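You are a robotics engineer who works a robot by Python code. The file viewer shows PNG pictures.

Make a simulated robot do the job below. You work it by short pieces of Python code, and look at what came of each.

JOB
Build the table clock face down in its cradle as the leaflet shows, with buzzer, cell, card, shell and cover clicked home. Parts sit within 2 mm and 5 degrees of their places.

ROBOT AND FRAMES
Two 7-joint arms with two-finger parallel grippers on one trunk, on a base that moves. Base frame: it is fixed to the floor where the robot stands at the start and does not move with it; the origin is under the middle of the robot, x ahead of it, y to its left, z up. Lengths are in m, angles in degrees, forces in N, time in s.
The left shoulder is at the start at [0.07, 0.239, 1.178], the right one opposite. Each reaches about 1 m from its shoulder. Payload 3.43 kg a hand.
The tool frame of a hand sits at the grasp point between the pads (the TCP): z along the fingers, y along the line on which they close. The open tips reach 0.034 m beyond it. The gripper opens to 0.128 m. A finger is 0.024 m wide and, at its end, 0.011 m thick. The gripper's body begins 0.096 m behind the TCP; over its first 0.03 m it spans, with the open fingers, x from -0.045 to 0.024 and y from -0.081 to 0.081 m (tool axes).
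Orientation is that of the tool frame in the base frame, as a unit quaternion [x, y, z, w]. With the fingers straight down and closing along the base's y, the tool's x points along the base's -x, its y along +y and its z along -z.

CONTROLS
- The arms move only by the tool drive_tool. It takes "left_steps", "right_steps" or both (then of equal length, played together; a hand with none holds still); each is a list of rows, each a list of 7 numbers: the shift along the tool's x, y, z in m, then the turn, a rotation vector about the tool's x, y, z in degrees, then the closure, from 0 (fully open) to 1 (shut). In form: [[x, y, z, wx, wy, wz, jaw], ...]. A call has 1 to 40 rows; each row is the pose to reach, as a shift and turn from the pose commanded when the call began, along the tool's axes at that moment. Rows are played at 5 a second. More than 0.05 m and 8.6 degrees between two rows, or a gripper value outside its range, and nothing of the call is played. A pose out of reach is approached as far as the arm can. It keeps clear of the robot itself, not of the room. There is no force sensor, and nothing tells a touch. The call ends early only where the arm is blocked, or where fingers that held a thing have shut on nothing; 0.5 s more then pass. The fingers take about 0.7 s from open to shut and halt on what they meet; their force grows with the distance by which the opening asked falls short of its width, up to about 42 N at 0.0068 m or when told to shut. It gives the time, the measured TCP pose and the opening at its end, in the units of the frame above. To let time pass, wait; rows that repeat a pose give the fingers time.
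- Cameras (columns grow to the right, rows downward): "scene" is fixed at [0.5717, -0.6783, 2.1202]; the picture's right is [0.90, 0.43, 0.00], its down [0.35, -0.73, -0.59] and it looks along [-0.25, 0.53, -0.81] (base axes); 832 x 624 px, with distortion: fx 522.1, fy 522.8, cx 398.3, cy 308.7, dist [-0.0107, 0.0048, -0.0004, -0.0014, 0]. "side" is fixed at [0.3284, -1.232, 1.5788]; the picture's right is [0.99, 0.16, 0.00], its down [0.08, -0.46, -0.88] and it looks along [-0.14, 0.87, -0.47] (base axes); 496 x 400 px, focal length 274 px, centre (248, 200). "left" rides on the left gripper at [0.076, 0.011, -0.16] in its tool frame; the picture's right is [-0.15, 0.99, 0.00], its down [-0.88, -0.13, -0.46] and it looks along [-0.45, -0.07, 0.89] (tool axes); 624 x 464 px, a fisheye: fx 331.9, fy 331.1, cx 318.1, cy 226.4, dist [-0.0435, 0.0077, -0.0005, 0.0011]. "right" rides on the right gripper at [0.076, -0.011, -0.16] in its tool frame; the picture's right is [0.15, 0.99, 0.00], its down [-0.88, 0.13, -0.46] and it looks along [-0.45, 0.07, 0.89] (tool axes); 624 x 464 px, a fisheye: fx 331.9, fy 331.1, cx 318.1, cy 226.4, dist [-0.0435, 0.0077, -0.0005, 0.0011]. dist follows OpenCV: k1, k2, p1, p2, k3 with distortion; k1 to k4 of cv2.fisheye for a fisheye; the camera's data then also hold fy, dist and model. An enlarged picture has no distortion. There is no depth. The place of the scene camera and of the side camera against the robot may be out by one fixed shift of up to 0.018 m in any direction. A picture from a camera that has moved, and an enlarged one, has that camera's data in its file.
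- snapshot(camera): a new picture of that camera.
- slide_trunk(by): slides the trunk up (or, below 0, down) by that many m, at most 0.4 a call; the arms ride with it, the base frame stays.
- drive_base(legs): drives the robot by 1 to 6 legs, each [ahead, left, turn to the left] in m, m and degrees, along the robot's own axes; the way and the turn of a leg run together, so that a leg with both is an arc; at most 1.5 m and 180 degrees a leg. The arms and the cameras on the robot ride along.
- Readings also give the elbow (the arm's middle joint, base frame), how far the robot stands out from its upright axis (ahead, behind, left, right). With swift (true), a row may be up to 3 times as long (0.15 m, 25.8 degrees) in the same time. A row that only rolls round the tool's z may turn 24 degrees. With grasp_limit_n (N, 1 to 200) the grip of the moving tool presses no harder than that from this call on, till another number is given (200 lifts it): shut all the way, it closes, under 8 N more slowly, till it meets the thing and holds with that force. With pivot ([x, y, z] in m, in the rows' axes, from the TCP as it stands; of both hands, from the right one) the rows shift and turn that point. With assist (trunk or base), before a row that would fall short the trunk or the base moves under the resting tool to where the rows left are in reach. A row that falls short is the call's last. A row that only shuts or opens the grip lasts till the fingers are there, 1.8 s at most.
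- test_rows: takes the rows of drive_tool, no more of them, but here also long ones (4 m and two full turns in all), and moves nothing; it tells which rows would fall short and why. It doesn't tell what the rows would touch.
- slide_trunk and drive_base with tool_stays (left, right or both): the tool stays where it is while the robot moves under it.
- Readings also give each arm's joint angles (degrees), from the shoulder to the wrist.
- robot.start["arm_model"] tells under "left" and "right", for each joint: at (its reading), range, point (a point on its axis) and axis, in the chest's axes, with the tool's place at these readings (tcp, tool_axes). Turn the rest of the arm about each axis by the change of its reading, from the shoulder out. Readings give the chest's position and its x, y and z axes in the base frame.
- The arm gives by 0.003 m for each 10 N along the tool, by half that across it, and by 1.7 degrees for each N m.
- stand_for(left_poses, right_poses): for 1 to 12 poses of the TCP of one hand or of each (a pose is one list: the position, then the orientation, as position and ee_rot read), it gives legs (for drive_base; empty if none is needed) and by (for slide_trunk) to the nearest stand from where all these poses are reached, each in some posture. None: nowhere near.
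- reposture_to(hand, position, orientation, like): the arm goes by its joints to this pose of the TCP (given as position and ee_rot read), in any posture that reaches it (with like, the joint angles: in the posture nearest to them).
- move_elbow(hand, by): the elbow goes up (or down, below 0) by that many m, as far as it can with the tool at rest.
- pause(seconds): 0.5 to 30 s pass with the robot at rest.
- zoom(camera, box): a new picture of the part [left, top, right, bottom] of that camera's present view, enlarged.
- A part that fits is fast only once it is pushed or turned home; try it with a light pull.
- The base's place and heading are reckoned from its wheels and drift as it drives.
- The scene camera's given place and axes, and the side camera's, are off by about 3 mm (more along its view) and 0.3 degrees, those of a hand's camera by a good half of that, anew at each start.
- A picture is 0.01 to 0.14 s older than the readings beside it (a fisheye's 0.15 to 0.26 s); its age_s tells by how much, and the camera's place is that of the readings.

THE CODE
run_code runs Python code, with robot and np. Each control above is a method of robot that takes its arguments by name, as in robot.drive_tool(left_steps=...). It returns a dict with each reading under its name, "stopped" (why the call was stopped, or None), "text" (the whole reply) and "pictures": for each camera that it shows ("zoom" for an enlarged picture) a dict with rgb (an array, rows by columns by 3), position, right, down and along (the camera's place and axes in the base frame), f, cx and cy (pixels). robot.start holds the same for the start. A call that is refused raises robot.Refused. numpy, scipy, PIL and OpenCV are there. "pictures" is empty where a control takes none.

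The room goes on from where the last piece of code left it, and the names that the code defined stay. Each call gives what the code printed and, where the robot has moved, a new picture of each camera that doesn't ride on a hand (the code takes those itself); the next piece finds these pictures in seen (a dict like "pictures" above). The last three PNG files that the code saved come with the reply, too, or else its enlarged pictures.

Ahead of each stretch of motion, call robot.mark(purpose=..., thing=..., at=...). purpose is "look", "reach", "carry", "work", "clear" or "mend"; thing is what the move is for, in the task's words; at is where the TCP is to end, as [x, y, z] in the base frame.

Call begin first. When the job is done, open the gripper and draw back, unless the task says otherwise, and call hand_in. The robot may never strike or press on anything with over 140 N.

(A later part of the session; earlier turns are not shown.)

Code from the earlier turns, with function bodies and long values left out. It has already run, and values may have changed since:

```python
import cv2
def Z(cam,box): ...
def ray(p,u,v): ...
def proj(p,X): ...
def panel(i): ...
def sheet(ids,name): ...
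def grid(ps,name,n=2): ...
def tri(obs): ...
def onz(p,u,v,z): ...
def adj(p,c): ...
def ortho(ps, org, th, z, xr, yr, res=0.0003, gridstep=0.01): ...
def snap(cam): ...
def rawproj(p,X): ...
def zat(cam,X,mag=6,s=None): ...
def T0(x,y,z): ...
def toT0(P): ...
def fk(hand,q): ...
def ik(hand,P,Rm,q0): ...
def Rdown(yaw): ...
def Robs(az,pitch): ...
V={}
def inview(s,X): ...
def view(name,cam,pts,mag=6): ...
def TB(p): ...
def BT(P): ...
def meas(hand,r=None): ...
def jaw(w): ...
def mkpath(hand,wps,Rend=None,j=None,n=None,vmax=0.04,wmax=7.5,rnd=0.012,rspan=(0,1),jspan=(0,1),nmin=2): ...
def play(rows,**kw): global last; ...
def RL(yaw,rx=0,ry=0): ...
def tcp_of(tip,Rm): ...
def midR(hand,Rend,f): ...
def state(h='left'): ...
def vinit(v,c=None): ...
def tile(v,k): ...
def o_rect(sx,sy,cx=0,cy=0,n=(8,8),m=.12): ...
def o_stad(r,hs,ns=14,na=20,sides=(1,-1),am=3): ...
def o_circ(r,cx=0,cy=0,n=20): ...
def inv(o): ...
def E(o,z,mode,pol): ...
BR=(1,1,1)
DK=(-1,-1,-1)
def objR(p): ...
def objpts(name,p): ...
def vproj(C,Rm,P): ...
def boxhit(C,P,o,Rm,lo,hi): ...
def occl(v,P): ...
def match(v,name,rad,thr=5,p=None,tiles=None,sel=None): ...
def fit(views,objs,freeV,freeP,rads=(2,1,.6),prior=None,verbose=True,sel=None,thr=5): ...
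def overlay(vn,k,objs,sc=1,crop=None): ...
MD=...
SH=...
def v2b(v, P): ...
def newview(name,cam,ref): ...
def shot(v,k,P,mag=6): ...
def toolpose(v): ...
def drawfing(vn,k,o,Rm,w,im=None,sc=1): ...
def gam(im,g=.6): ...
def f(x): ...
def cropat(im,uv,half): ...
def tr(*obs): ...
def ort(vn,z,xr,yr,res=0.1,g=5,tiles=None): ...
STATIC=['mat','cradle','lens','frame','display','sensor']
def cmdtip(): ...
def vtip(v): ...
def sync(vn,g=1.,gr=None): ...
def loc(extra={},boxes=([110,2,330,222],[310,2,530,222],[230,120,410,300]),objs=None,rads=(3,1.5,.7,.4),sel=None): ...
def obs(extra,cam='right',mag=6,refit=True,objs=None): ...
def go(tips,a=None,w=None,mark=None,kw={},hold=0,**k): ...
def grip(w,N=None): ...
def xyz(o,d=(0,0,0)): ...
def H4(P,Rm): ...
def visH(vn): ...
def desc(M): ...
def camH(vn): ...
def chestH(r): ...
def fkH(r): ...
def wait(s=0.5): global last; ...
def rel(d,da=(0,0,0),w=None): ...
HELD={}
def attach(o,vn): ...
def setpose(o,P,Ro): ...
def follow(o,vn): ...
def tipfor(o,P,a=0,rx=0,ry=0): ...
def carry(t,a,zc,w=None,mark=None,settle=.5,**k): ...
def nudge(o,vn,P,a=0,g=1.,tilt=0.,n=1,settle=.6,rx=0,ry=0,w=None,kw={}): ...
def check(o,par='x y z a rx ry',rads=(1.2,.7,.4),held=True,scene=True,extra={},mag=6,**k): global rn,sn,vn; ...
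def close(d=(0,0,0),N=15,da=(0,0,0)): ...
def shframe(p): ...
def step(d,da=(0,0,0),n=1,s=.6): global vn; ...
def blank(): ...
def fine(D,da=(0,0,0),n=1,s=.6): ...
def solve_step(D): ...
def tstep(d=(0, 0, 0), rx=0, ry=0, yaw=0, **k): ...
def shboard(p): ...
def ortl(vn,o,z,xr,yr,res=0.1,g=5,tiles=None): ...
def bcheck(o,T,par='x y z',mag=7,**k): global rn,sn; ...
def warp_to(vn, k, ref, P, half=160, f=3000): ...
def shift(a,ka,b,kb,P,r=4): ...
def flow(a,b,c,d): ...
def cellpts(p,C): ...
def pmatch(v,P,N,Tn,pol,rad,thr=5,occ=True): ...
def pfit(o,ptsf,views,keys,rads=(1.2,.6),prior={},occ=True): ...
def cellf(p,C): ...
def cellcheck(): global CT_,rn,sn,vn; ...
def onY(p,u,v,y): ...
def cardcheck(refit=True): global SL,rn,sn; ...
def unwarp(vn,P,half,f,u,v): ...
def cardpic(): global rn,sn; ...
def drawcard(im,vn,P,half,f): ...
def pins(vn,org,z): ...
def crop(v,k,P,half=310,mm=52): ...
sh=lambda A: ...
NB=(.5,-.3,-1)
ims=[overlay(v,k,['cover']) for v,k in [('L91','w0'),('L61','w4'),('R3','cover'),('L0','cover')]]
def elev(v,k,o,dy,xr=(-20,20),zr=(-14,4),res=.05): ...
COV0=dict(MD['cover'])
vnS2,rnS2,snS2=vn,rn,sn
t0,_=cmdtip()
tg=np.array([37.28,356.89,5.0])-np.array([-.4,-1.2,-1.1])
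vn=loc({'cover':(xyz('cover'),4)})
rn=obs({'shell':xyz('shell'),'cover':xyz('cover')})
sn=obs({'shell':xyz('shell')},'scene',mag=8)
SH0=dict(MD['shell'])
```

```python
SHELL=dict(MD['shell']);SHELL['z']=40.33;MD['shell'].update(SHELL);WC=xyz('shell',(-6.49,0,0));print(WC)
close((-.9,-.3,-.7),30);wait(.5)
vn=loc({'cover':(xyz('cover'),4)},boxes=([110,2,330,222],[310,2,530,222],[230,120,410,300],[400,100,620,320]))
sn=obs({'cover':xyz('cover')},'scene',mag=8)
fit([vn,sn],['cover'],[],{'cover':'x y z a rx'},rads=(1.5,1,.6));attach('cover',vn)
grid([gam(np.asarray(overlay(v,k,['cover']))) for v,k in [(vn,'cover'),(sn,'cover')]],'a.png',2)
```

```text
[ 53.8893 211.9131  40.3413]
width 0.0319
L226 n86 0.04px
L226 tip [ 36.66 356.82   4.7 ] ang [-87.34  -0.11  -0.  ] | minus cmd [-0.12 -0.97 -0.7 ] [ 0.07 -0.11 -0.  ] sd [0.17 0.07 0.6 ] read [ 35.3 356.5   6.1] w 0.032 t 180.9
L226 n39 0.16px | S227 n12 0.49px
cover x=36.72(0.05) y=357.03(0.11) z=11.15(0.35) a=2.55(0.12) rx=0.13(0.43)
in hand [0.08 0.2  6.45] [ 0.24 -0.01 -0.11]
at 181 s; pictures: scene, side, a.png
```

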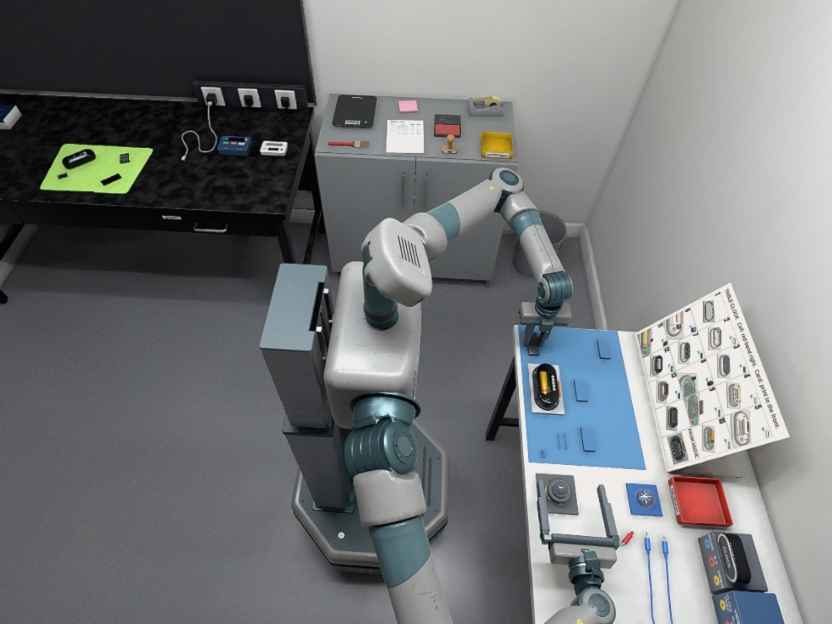

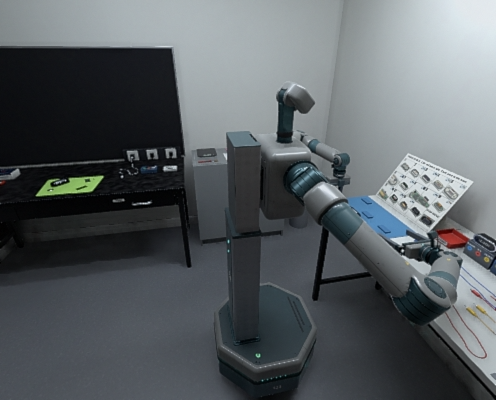

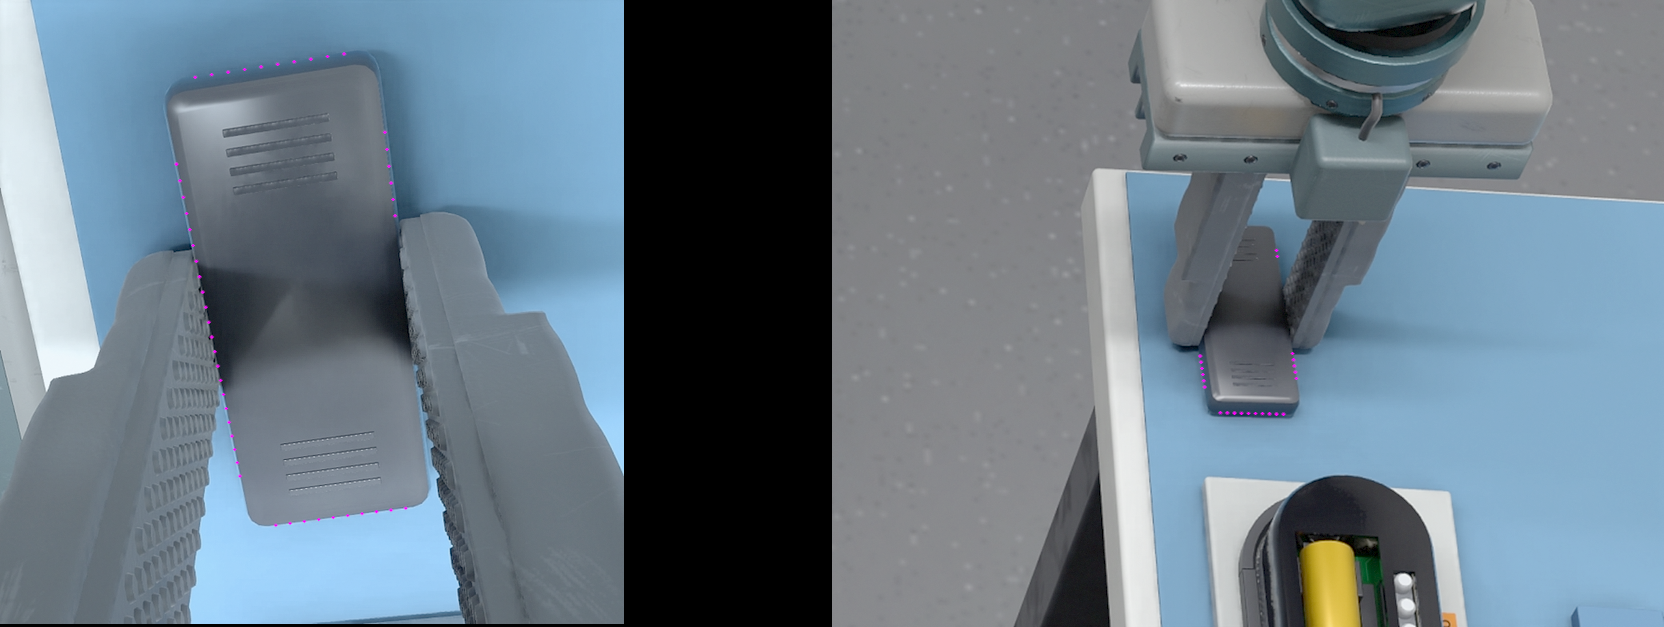

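```python
MD['cover'].update(z=10.5,rx=0)
SH['cover']=lambda p:[E(o_rect(p['sx'],p['sy'],n=(10,22),m=.14),p['zt'],'w',NB)]
fit([vn,sn],['cover'],[],{'cover':'x y a'},rads=(1,.6));attach('cover',vn);vnC=vn;HC=HELD['cover'];COV1=dict(MD['cover'])
t,a=tipfor('cover',[WC[0],WC[1],48.73+5.8],a=.12);print(t,a)
carry(t-np.array([0,-1.5,-1.0]),a[0]-.2,64,mark=('carry','cover',t-[0,0,5.8]),rnd=.010)
vn=loc({'cover':([WC[0],WC[1],54],4)});follow('cover',vn)
rn=obs({'cover':xyz('cover')},mag=8);sn=obs({'cover':xyz('cover')},'scene',mag=8)
print('cover - window',(xyz('cover',(0,0,-8.4))-WC).round(2),{k:round(float(MD['cover'][k]),2) for k in 'a rx ry'.split()})
grid([gam(np.asarray(overlay(v,k,['cover']))) for v,k in [(vn,'cover'),(rn,'cover'),(sn,'cover')]]+[elev(rn,'cover','cover',-38.5,zr=(-20,4))],'a.png',2)
```

```text
L226 n31 0.08px | S227 n6 1.00px
cover x=36.66(0.04) y=356.68(0.07) a=2.59(0.12)
in hand [-0.01 -0.15  5.8 ] [ 0.11 -0.   -0.07]
[ 53.8959 212.0499  48.7287] [-89.8059  -0.1064   0.001 ]
L228 n160 0.08px
L228 tip [ 53.58 211.78  48.53] ang [-89.87  -0.17  -0.19] | minus cmd [-0.32 -1.77 -1.2 ] [ 0.14 -0.17 -0.19] sd [0.04 0.1  0.11] read [ 53.2 211.4  48.4] w 0.0317 t 184.0
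R229 drift at cradle [-0.08  0.78 -0.04]
cover - window [-0.31 -0.28  5.59] {'a': 0.06, 'rx': -0.06, 'ry': -0.19}
at 184 s; pictures: scene, side, a.png
```

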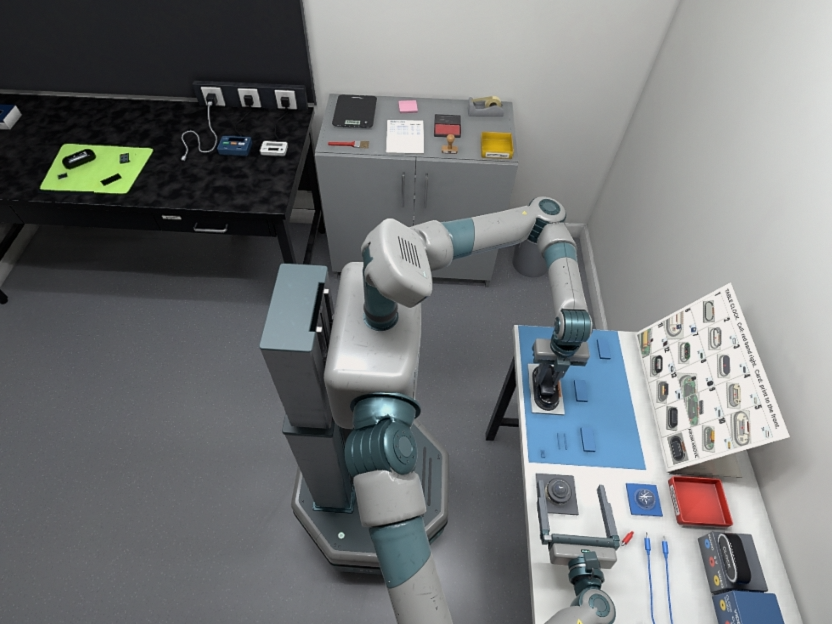

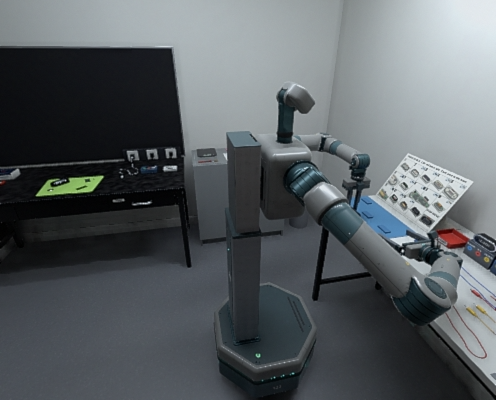

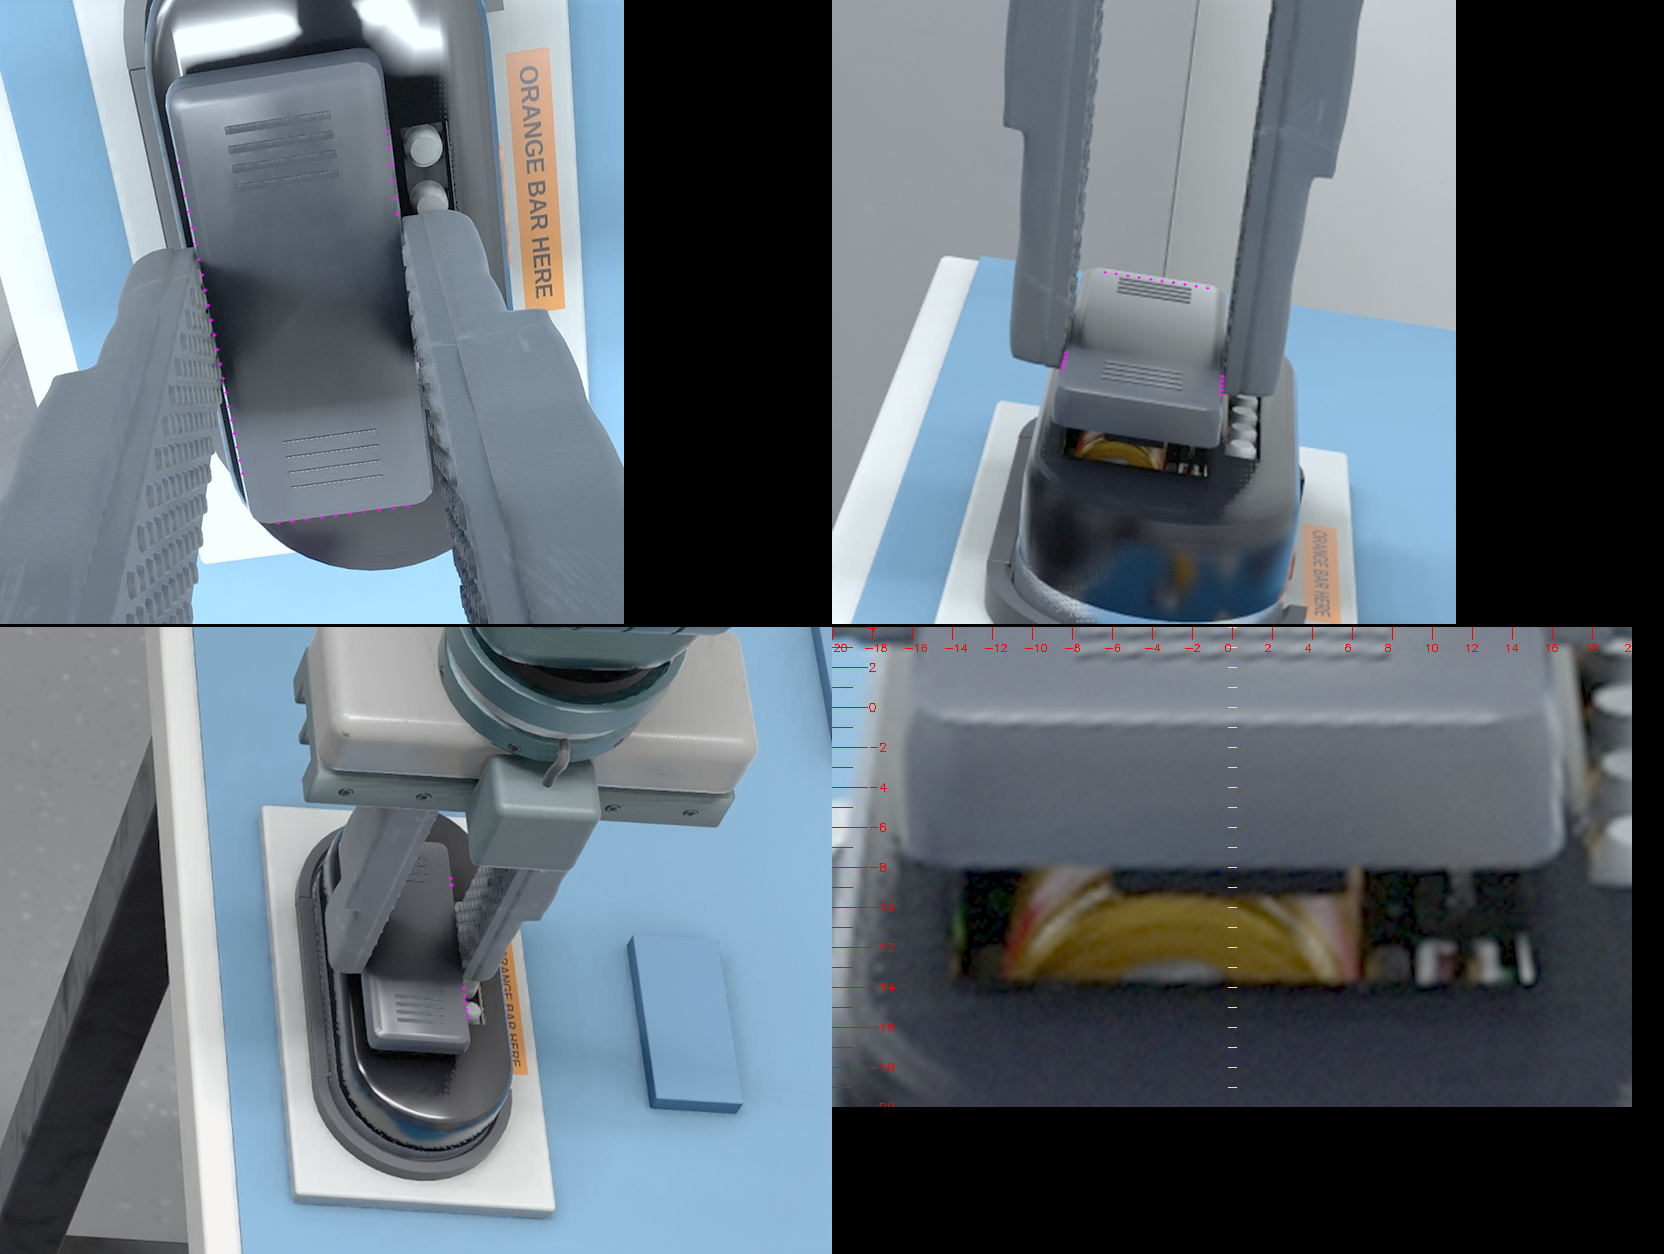

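```python
def o_ends(sx,sy,n=12):
    o=o_rect(sx,sy,n=(n,2),m=.14);return o
print(type(o_rect(10,20)),[np.shape(q) for q in o_rect(10,20)])
SH['cover']=lambda p:[E(o_rect(p['sx'],p['sy'],n=(12,26),m=.1),p['zt'],'w',BR),E(o_rect(p['bx'],p['by'],n=(12,26),m=.1),p['zb'],'f',BR)]
MD['cover'].update(by=77.0);MD['cover']['z']+=.4;MD['cover']['y']+=.2
fit([vn,rn,sn],['cover'],[],{'cover':'x y z a rx zb'},rads=(.8,.5,.4))
print('cover - window',(xyz('cover',(0,0,MD['cover']['zb']))-WC).round(2))
c=xyz('cover')
ims=[gam(np.asarray(ort(v,c[2],(34,74),(168,256),.1,2,['cover']))) for v in (vn,sn,rn)]
grid(ims+[elev(rn,'cover','cover',-38.5,zr=(-18,4))],'a.png',2)
grid([gam(np.asarray(overlay(v,k,['cover']))) for v,k in [(vn,'cover'),(rn,'cover'),(sn,'cover')]],'b.png',2)
```

```text
<class 'tuple'> [(32, 2), (32, 2)]
L228 n43 0.05px | R229 n29 0.18px | S230 n24 0.94px
cover x=53.28(0.04) y=212.21(0.04) z=54.99(0.06) a=0.04(0.08) rx=-0.21(0.09) zb=-8.98(0.11)
cover - window [-0.58  0.26  5.67]
at 184 s; pictures: a.png, b.png
```

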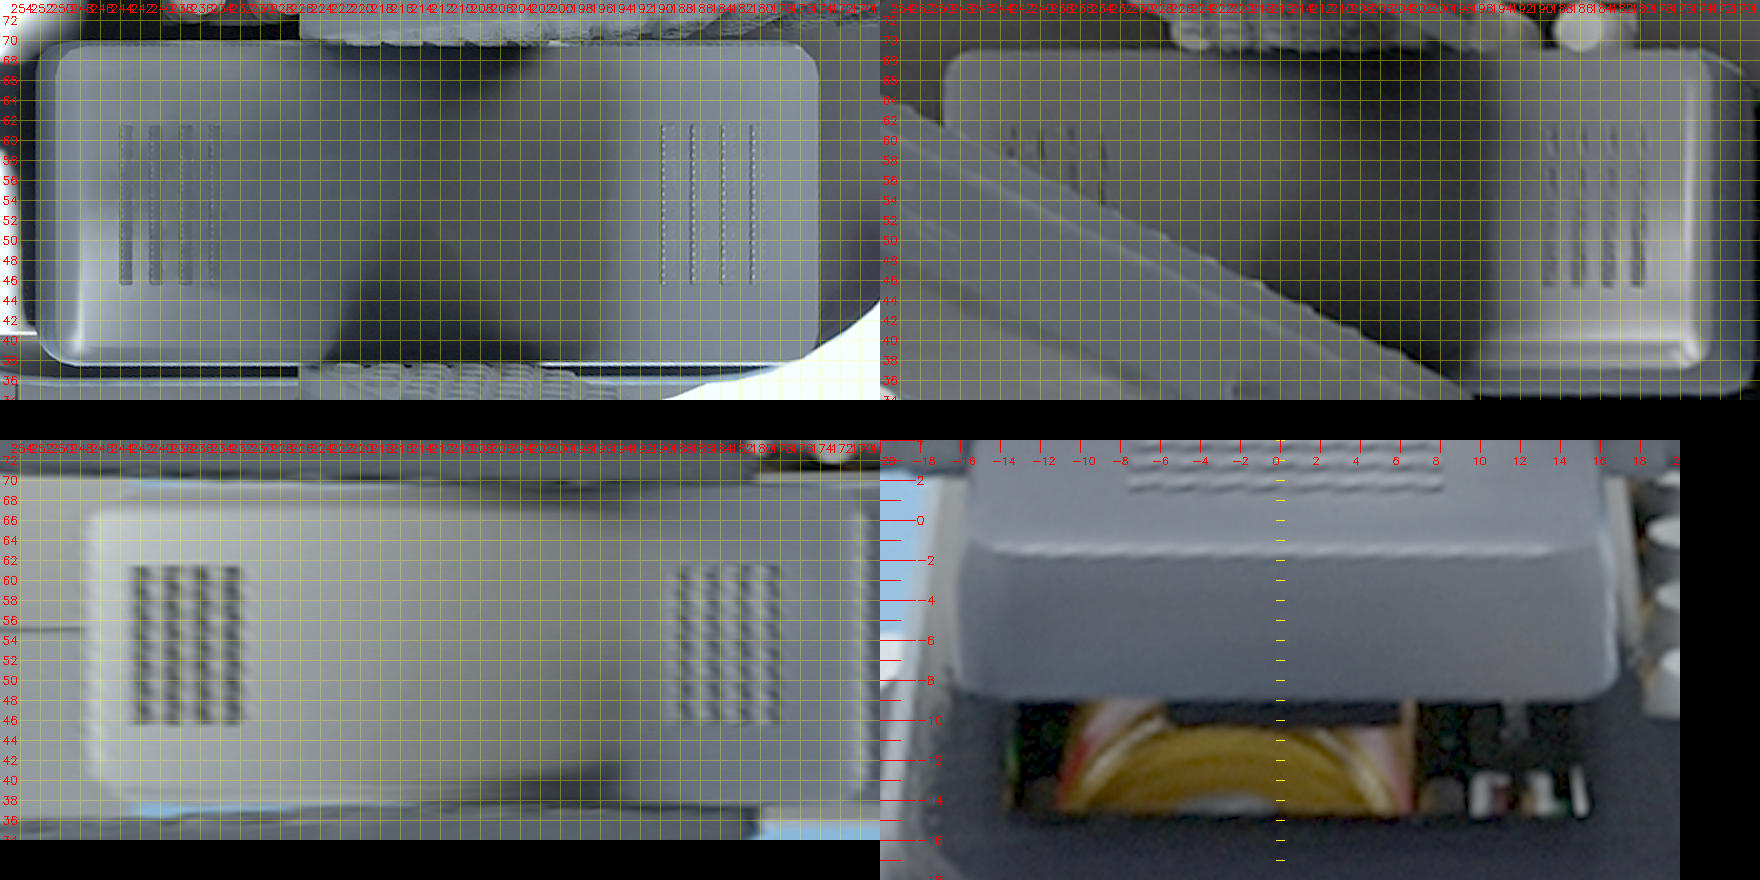

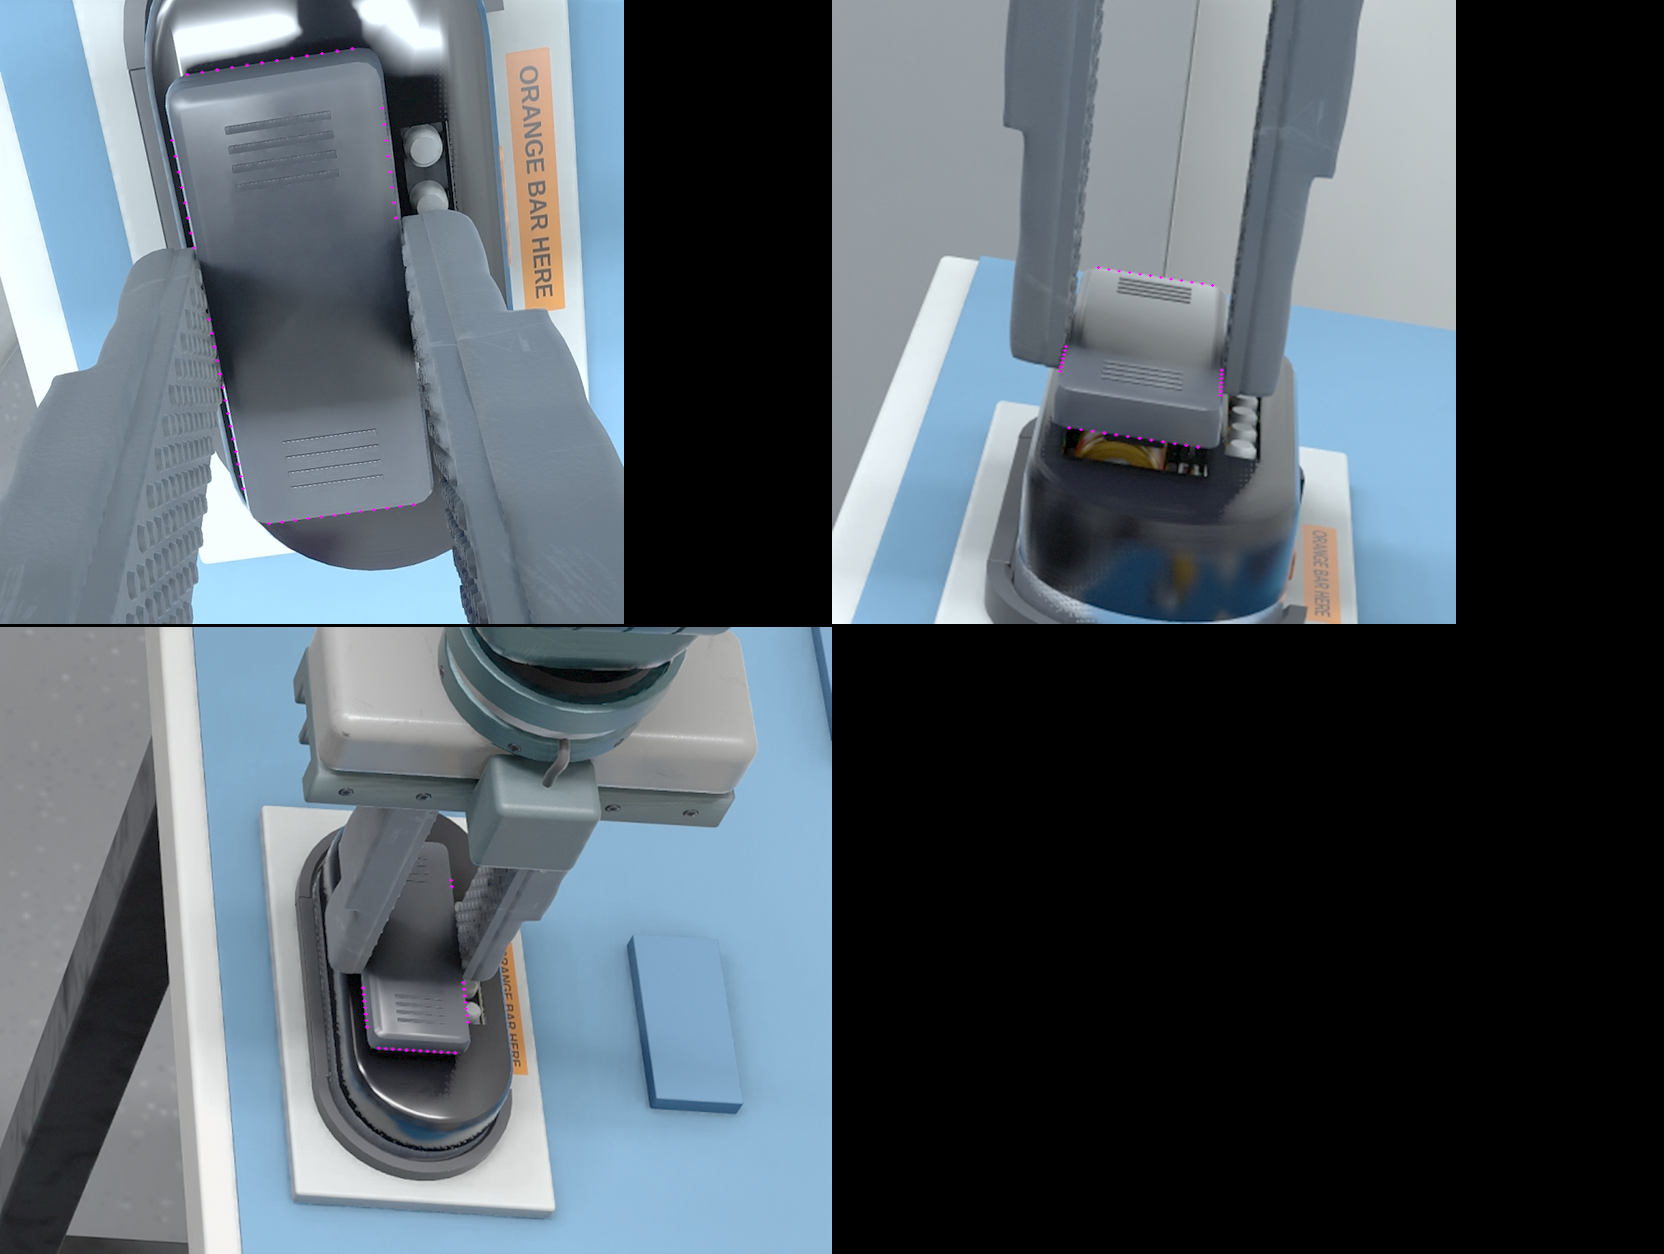

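```python
MD['cover'].update(x=53.56,y=211.72,z=54.55,zb=-8.3,rx=-.06);attach('cover',vn)
def covstat(save=True):
    global rn,sn
    follow('cover',vn);shot(V[vn],'cover',xyz('cover'),4)
    rn=obs({'cover':[54,212,48],'shell':[60,212,40]},mag=6);sn=obs({'cover':[54,212,48]},'scene',mag=8)
    print('cover - window',(xyz('cover',(0,0,-8.3))-WC).round(2),{k:round(float(MD['cover'][k]),2) for k in 'a rx ry'.split()})
    grid([gam(V[vn]['tiles']['cover']['rgb']),gam(crop(rn,'cover',[58,200,42],310,36)),gam(crop(sn,'cover',[58,212,42],310,66)),elev(rn,'cover','cover',-38.5,zr=(-18,4))],'a.png',2)
step((.6,.1,-3.0),n=2);covstat()
```

```text
in hand [ 0.   -0.07  6.02] [ 0.11 -0.   -0.09]
L231 n157 0.08px
L231 tip [ 54.55 212.    45.53] ang [-89.88  -0.17  -0.23] | minus cmd [ 0.05 -1.65 -1.2 ] [ 0.13 -0.17 -0.23] sd [0.04 0.11 0.13] read [ 53.3 211.   46.3] w 0.0317 t 185.4
asked [ 0.6  0.1 -3. ] got [ 0.97  0.23 -3.  ] [-0.01  0.   -0.05]
R232 drift at cradle [ 0.09 -0.34 -0.02]
cover - window [0.67 0.02 2.91] {'a': 0.03, 'rx': -0.06, 'ry': -0.23}
at 185 s; pictures: scene, side, a.png
```

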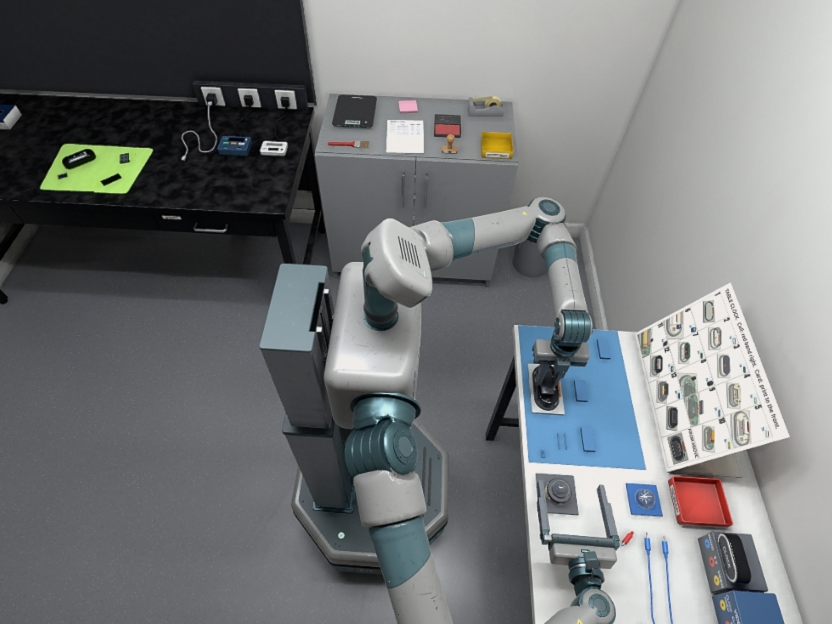

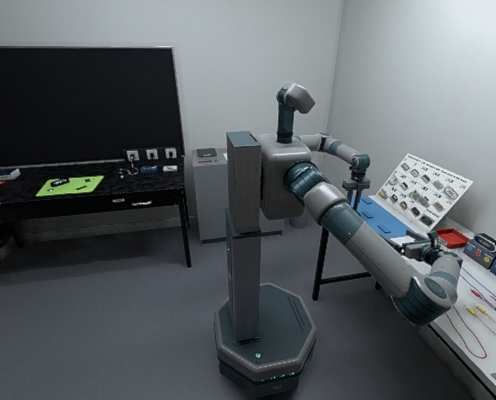

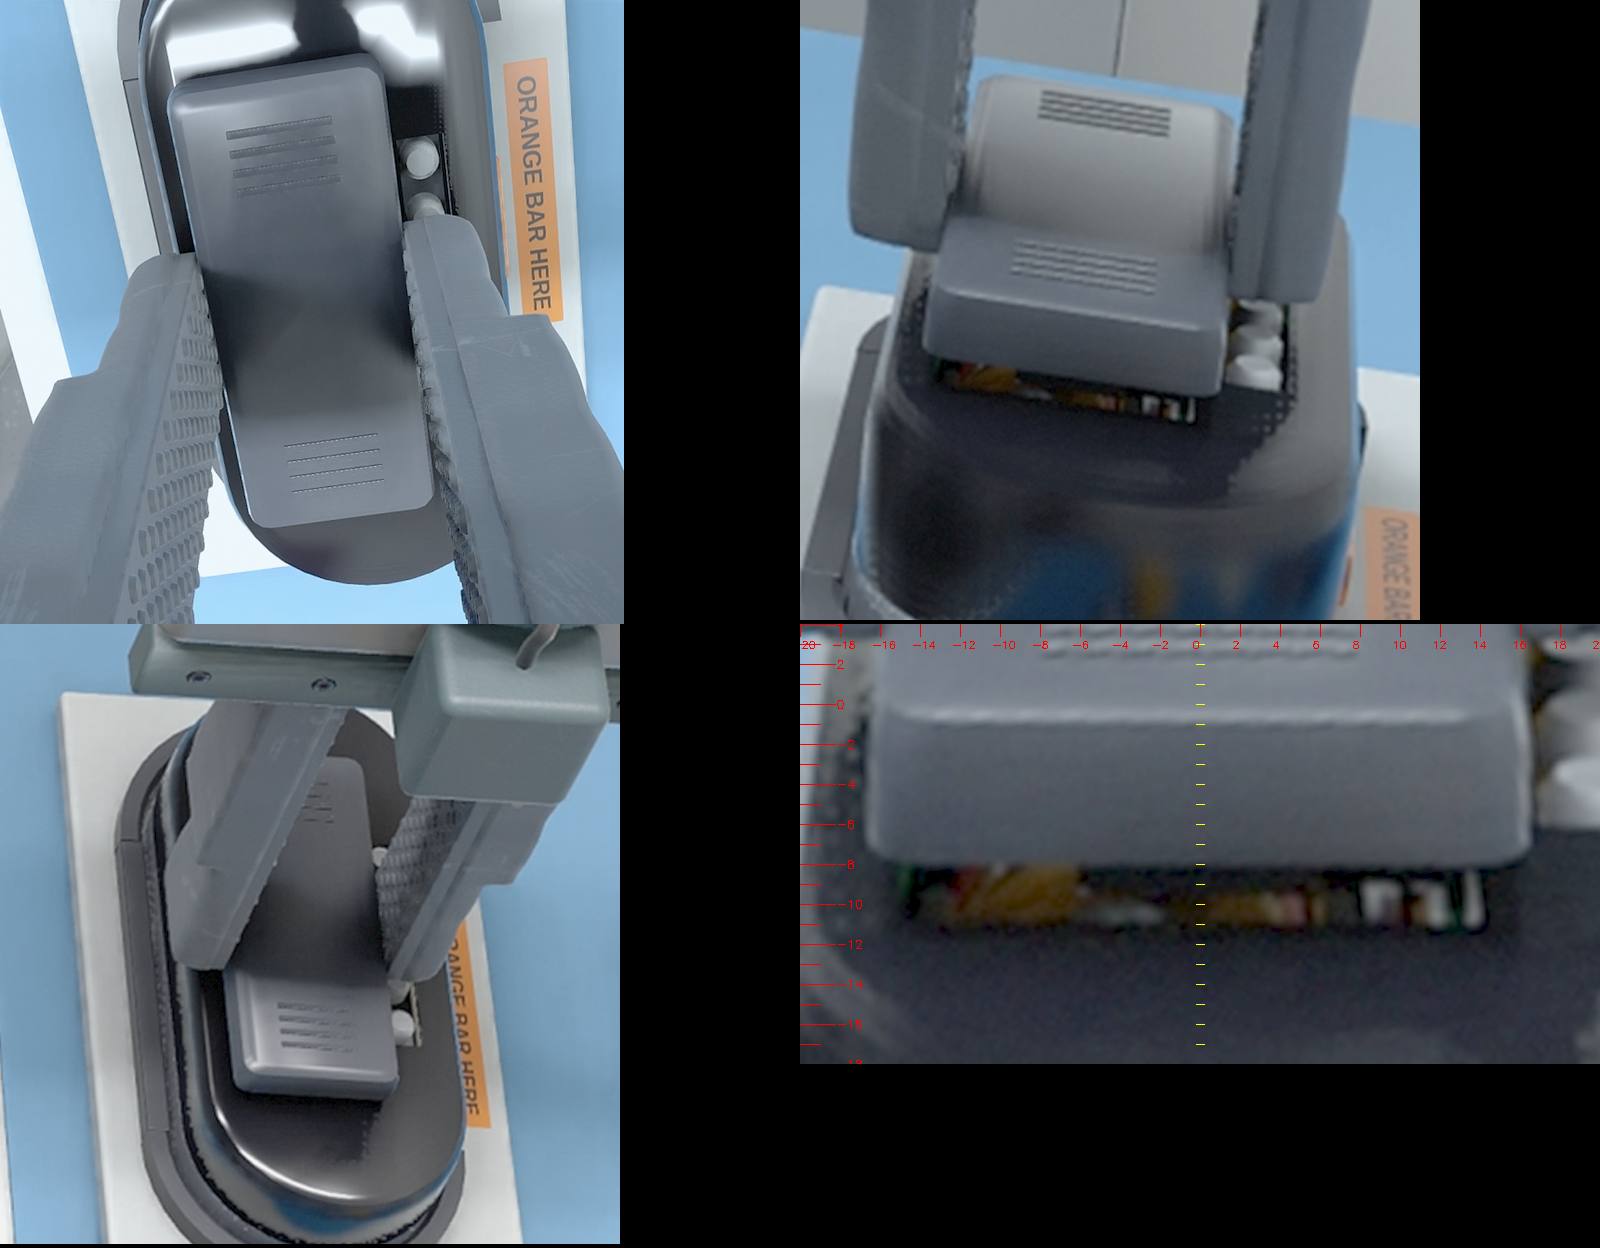

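```python
robot.mark(purpose='work',thing='cover',at=tcp_of([53.9,212,42.6],RL(-90)).tolist())
tstep((-.15,0,-3.2),ry=.45,n=3);covstat()
```

```text
L234 n157 0.09px
L234 tip [ 53.27 212.1   43.14] ang [-89.89  -0.14   0.24] | minus cmd [-0.81 -1.55 -0.39] [ 0.12 -0.14 -0.21] sd [0.04 0.11 0.13] read [ 52.5 212.6  43.6] w 0.0317 t 187.2
asked [-0.417  0.    -3.2  ] got [-1.29  0.1  -2.39] [-0.01  0.03  0.47]
tcp err [-0.94 -1.47 -0.39]
R235 drift at cradle [-0.12  0.27 -0.03]
cover - window [-0.63  0.12  0.51] {'a': 0.02, 'rx': -0.03, 'ry': 0.24}
at 187 s; pictures: scene, side, a.png
```

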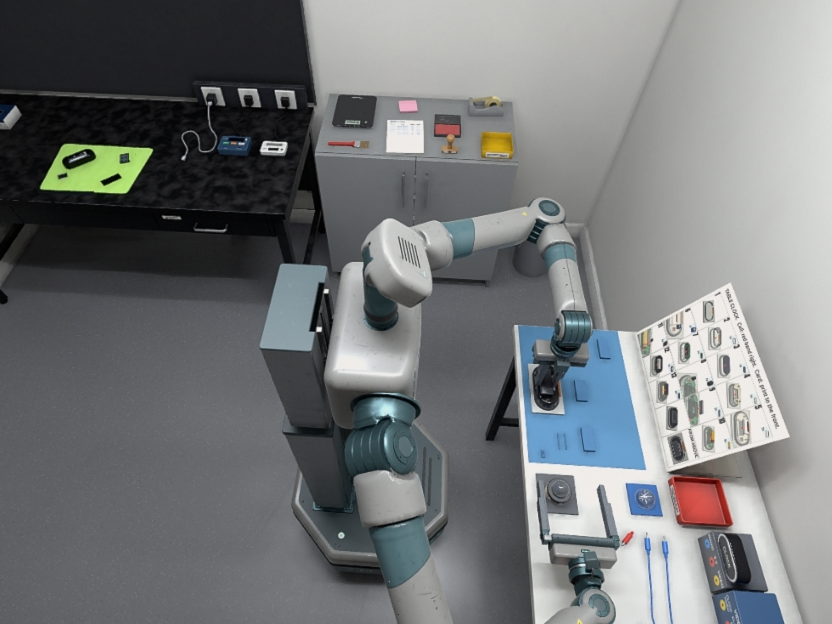

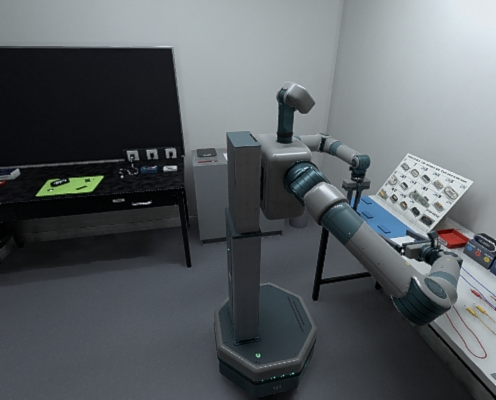

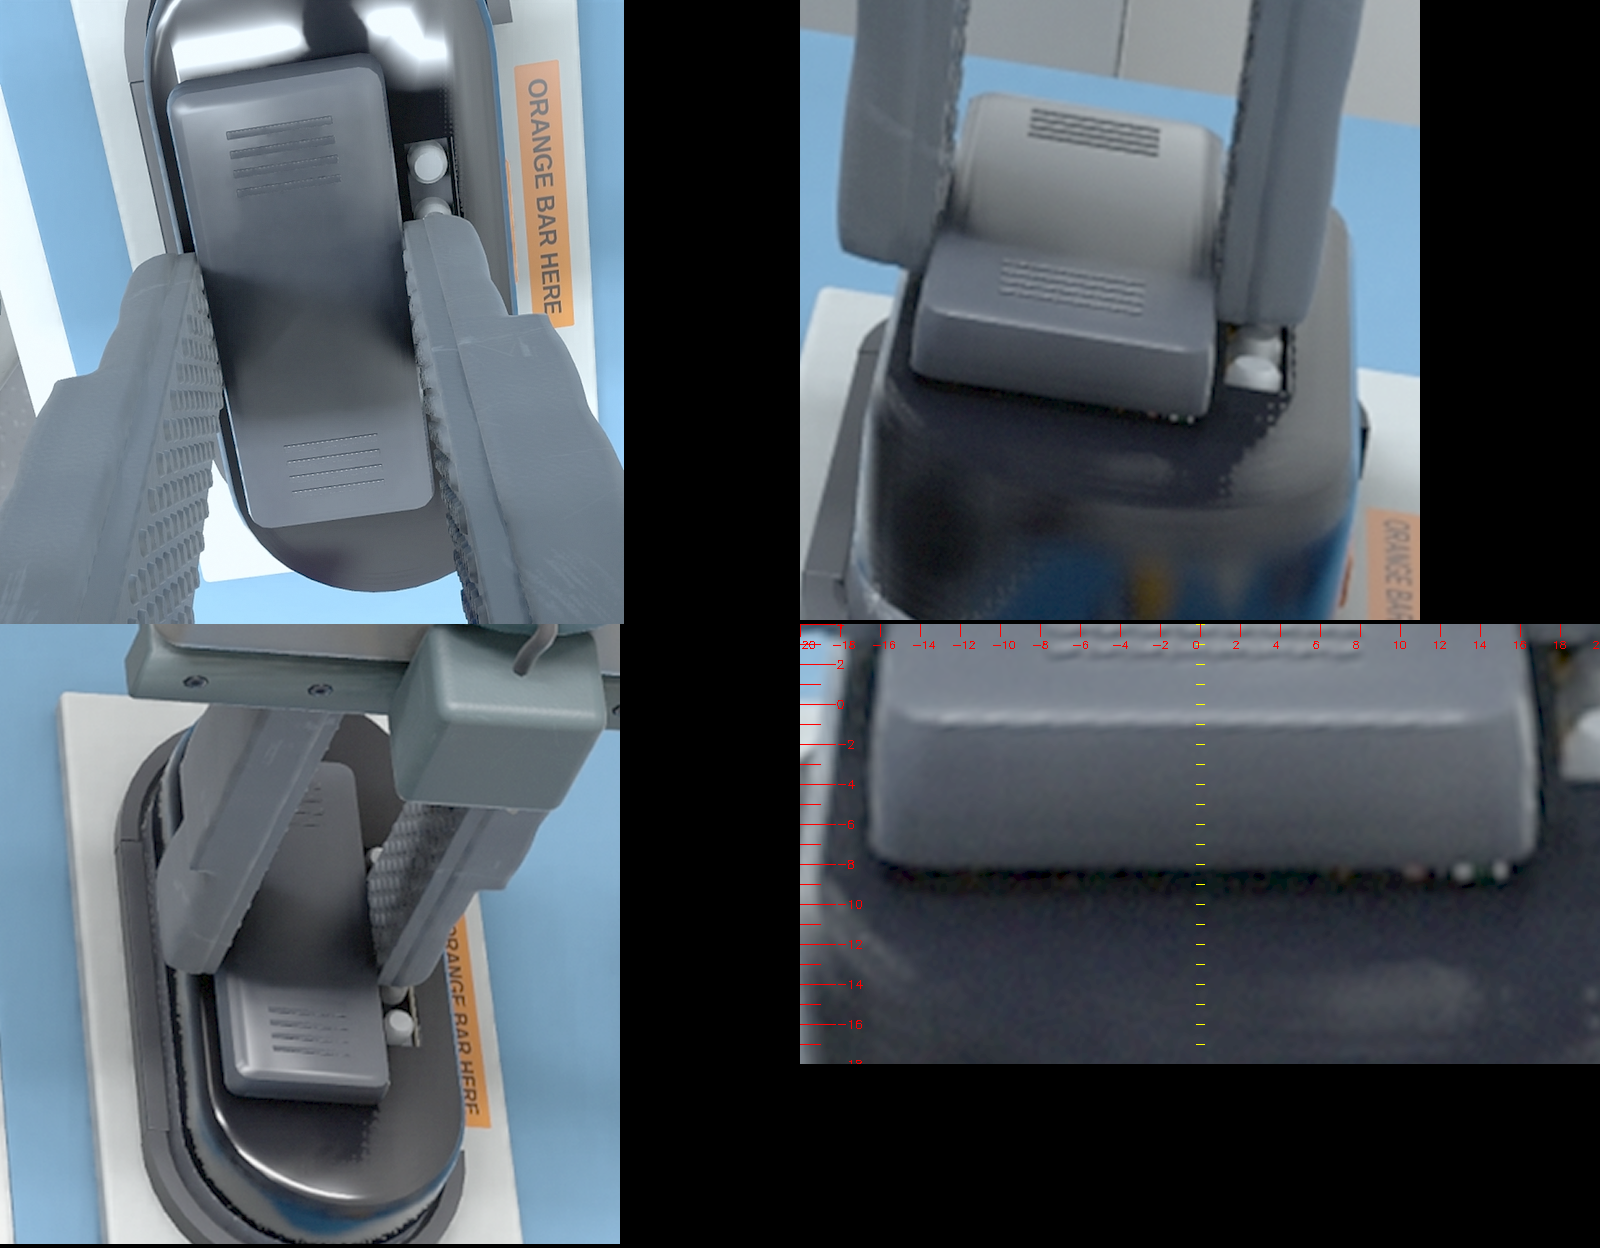

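```python
rnA=rn
tstep((0,0,-3.6),ry=-.3,n=3);covstat()
for P in ([75.4,193.1,40.9],[86,215,33],[60,150,19],[35,185,20]): print(P,shift('R224','shell',rnA,'shell',P),shift('R224','shell',rn,'shell',P))
```

```text
L237 n154 0.08px
L237 tip [ 53.45 212.01  42.01] ang [-89.91  -0.08  -0.02] | minus cmd [-0.81 -1.64  2.09] [ 0.09 -0.08 -0.17] sd [0.04 0.11 0.13] read [ 52.6 211.6  43.1] w 0.0317 t 188.7
asked [ 0.178  0.    -3.6  ] got [ 0.18 -0.09 -1.12] [-0.03  0.05 -0.26]
tcp err [-0.91 -1.59  2.09]
R238 drift at cradle [ 0.33 -0.23  0.02]
cover - window [-0.44  0.03 -0.61] {'a': -0.0, 'rx': 0.02, 'ry': -0.02}
[75.4, 193.1, 40.9] [-0.18  0.44  0.76] [-0.08  0.56  0.74]
[86, 215, 33] [-0.38 -0.44  0.99] [-0.24 -0.46  0.98]
[60, 150, 19] [-0.26 -0.34  1.  ] [-0.32 -0.26  1.  ]
[35, 185, 20] [-0.32 -0.26  1.  ] [-0.26 -0.08  1.  ]
at 189 s; pictures: scene, side, a.png
```

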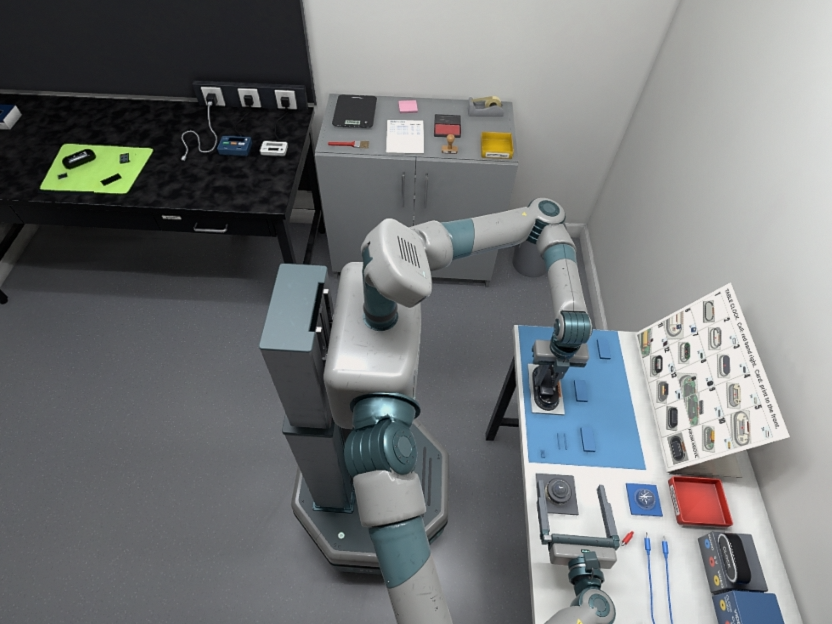

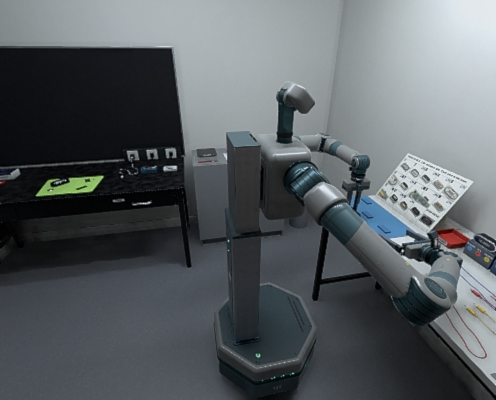

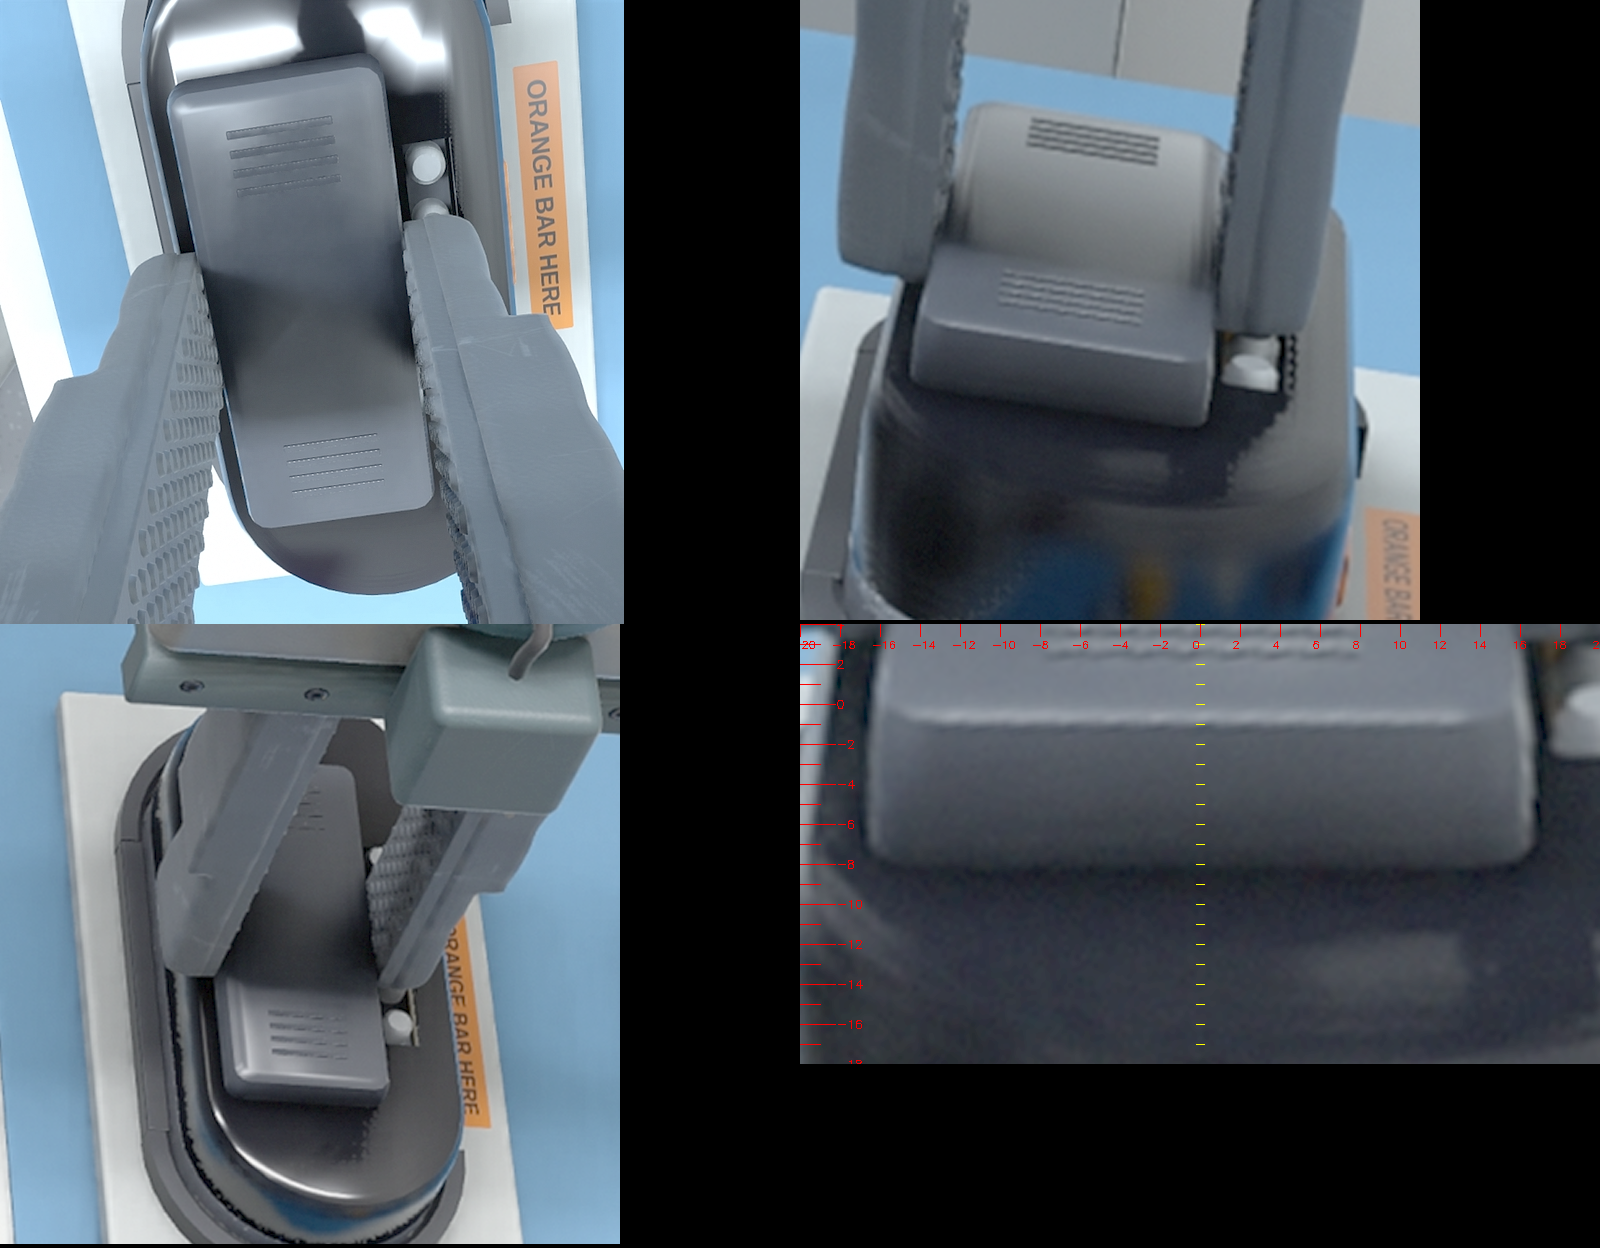

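```python
step((0,0,-1.8),s=.5);follow('cover',vn);CHOME=dict(MD['cover']);vnH=vn;shot(V[vn],'cover',xyz('cover'),4)
rnH=obs({'cover':[54,212,48],'shell':[60,212,40]},mag=6);snH=obs({'cover':[54,212,48]},'scene',mag=8)
fit([vn,rnH,snH],['btop'],[],{'btop':'x y z'},rads=(.8,.5,.4))
t,_=vtip(vn);tc,_=cmdtip();up=t[2]-tc[2]+.9+1.9;print(up)
if abs(t[2]-42.0)<.3:
    play(dict(left=[rel((0,0,up*.4)),rel((.2,0,up*.75)),rel((.3,0,up))]));wait(.6)
    vn=loc();covstat()
    print('cover moved',(xyz('cover')-[CHOME[k] for k in 'xyz']).round(2))
    P=[60,165,28]
    grid([gam(crop(rnH,'shell',P,310,36)),gam(crop(rn,'shell',P,310,36))],'b.png',2)
```

```text
L240 n154 0.08px
L240 tip [ 53.44 212.02  41.99] ang [-89.94  -0.14  -0.06] | minus cmd [-0.82 -1.63  3.86] [ 0.07 -0.14 -0.21] sd [0.04 0.11 0.13] read [ 52.6 211.6  43.1] w 0.0317 t 189.5
asked [ 0.   0.  -1.8] got [-0.01  0.01 -0.02] [-0.02 -0.06 -0.04]
R241 drift at cradle [-0.05  0.42 -0.09]
L240 n12 0.23px | R241 n9 0.23px | S242 n10 0.39px
btop x=75.04(0.07) y=212.67(0.07) z=40.89(0.10)
6.660969691800563
L243 n156 0.08px
L243 tip [ 53.27 212.62  43.87] ang [-89.89  -0.14   0.15] | minus cmd [-1.28 -1.03 -0.92] [ 0.11 -0.14 -0.  ] sd [0.04 0.11 0.13] read [ 52.3 212.3  45.3] w 0.0317 t 191.2
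R244 drift at cradle [-0.21 -0.42  0.04]
cover - window [-0.62  0.64  1.25] {'a': 0.02, 'rx': -0.04, 'ry': 0.15}
cover moved [-0.14  0.6   1.88]
at 191 s; pictures: scene, side, a.png, b.png
```

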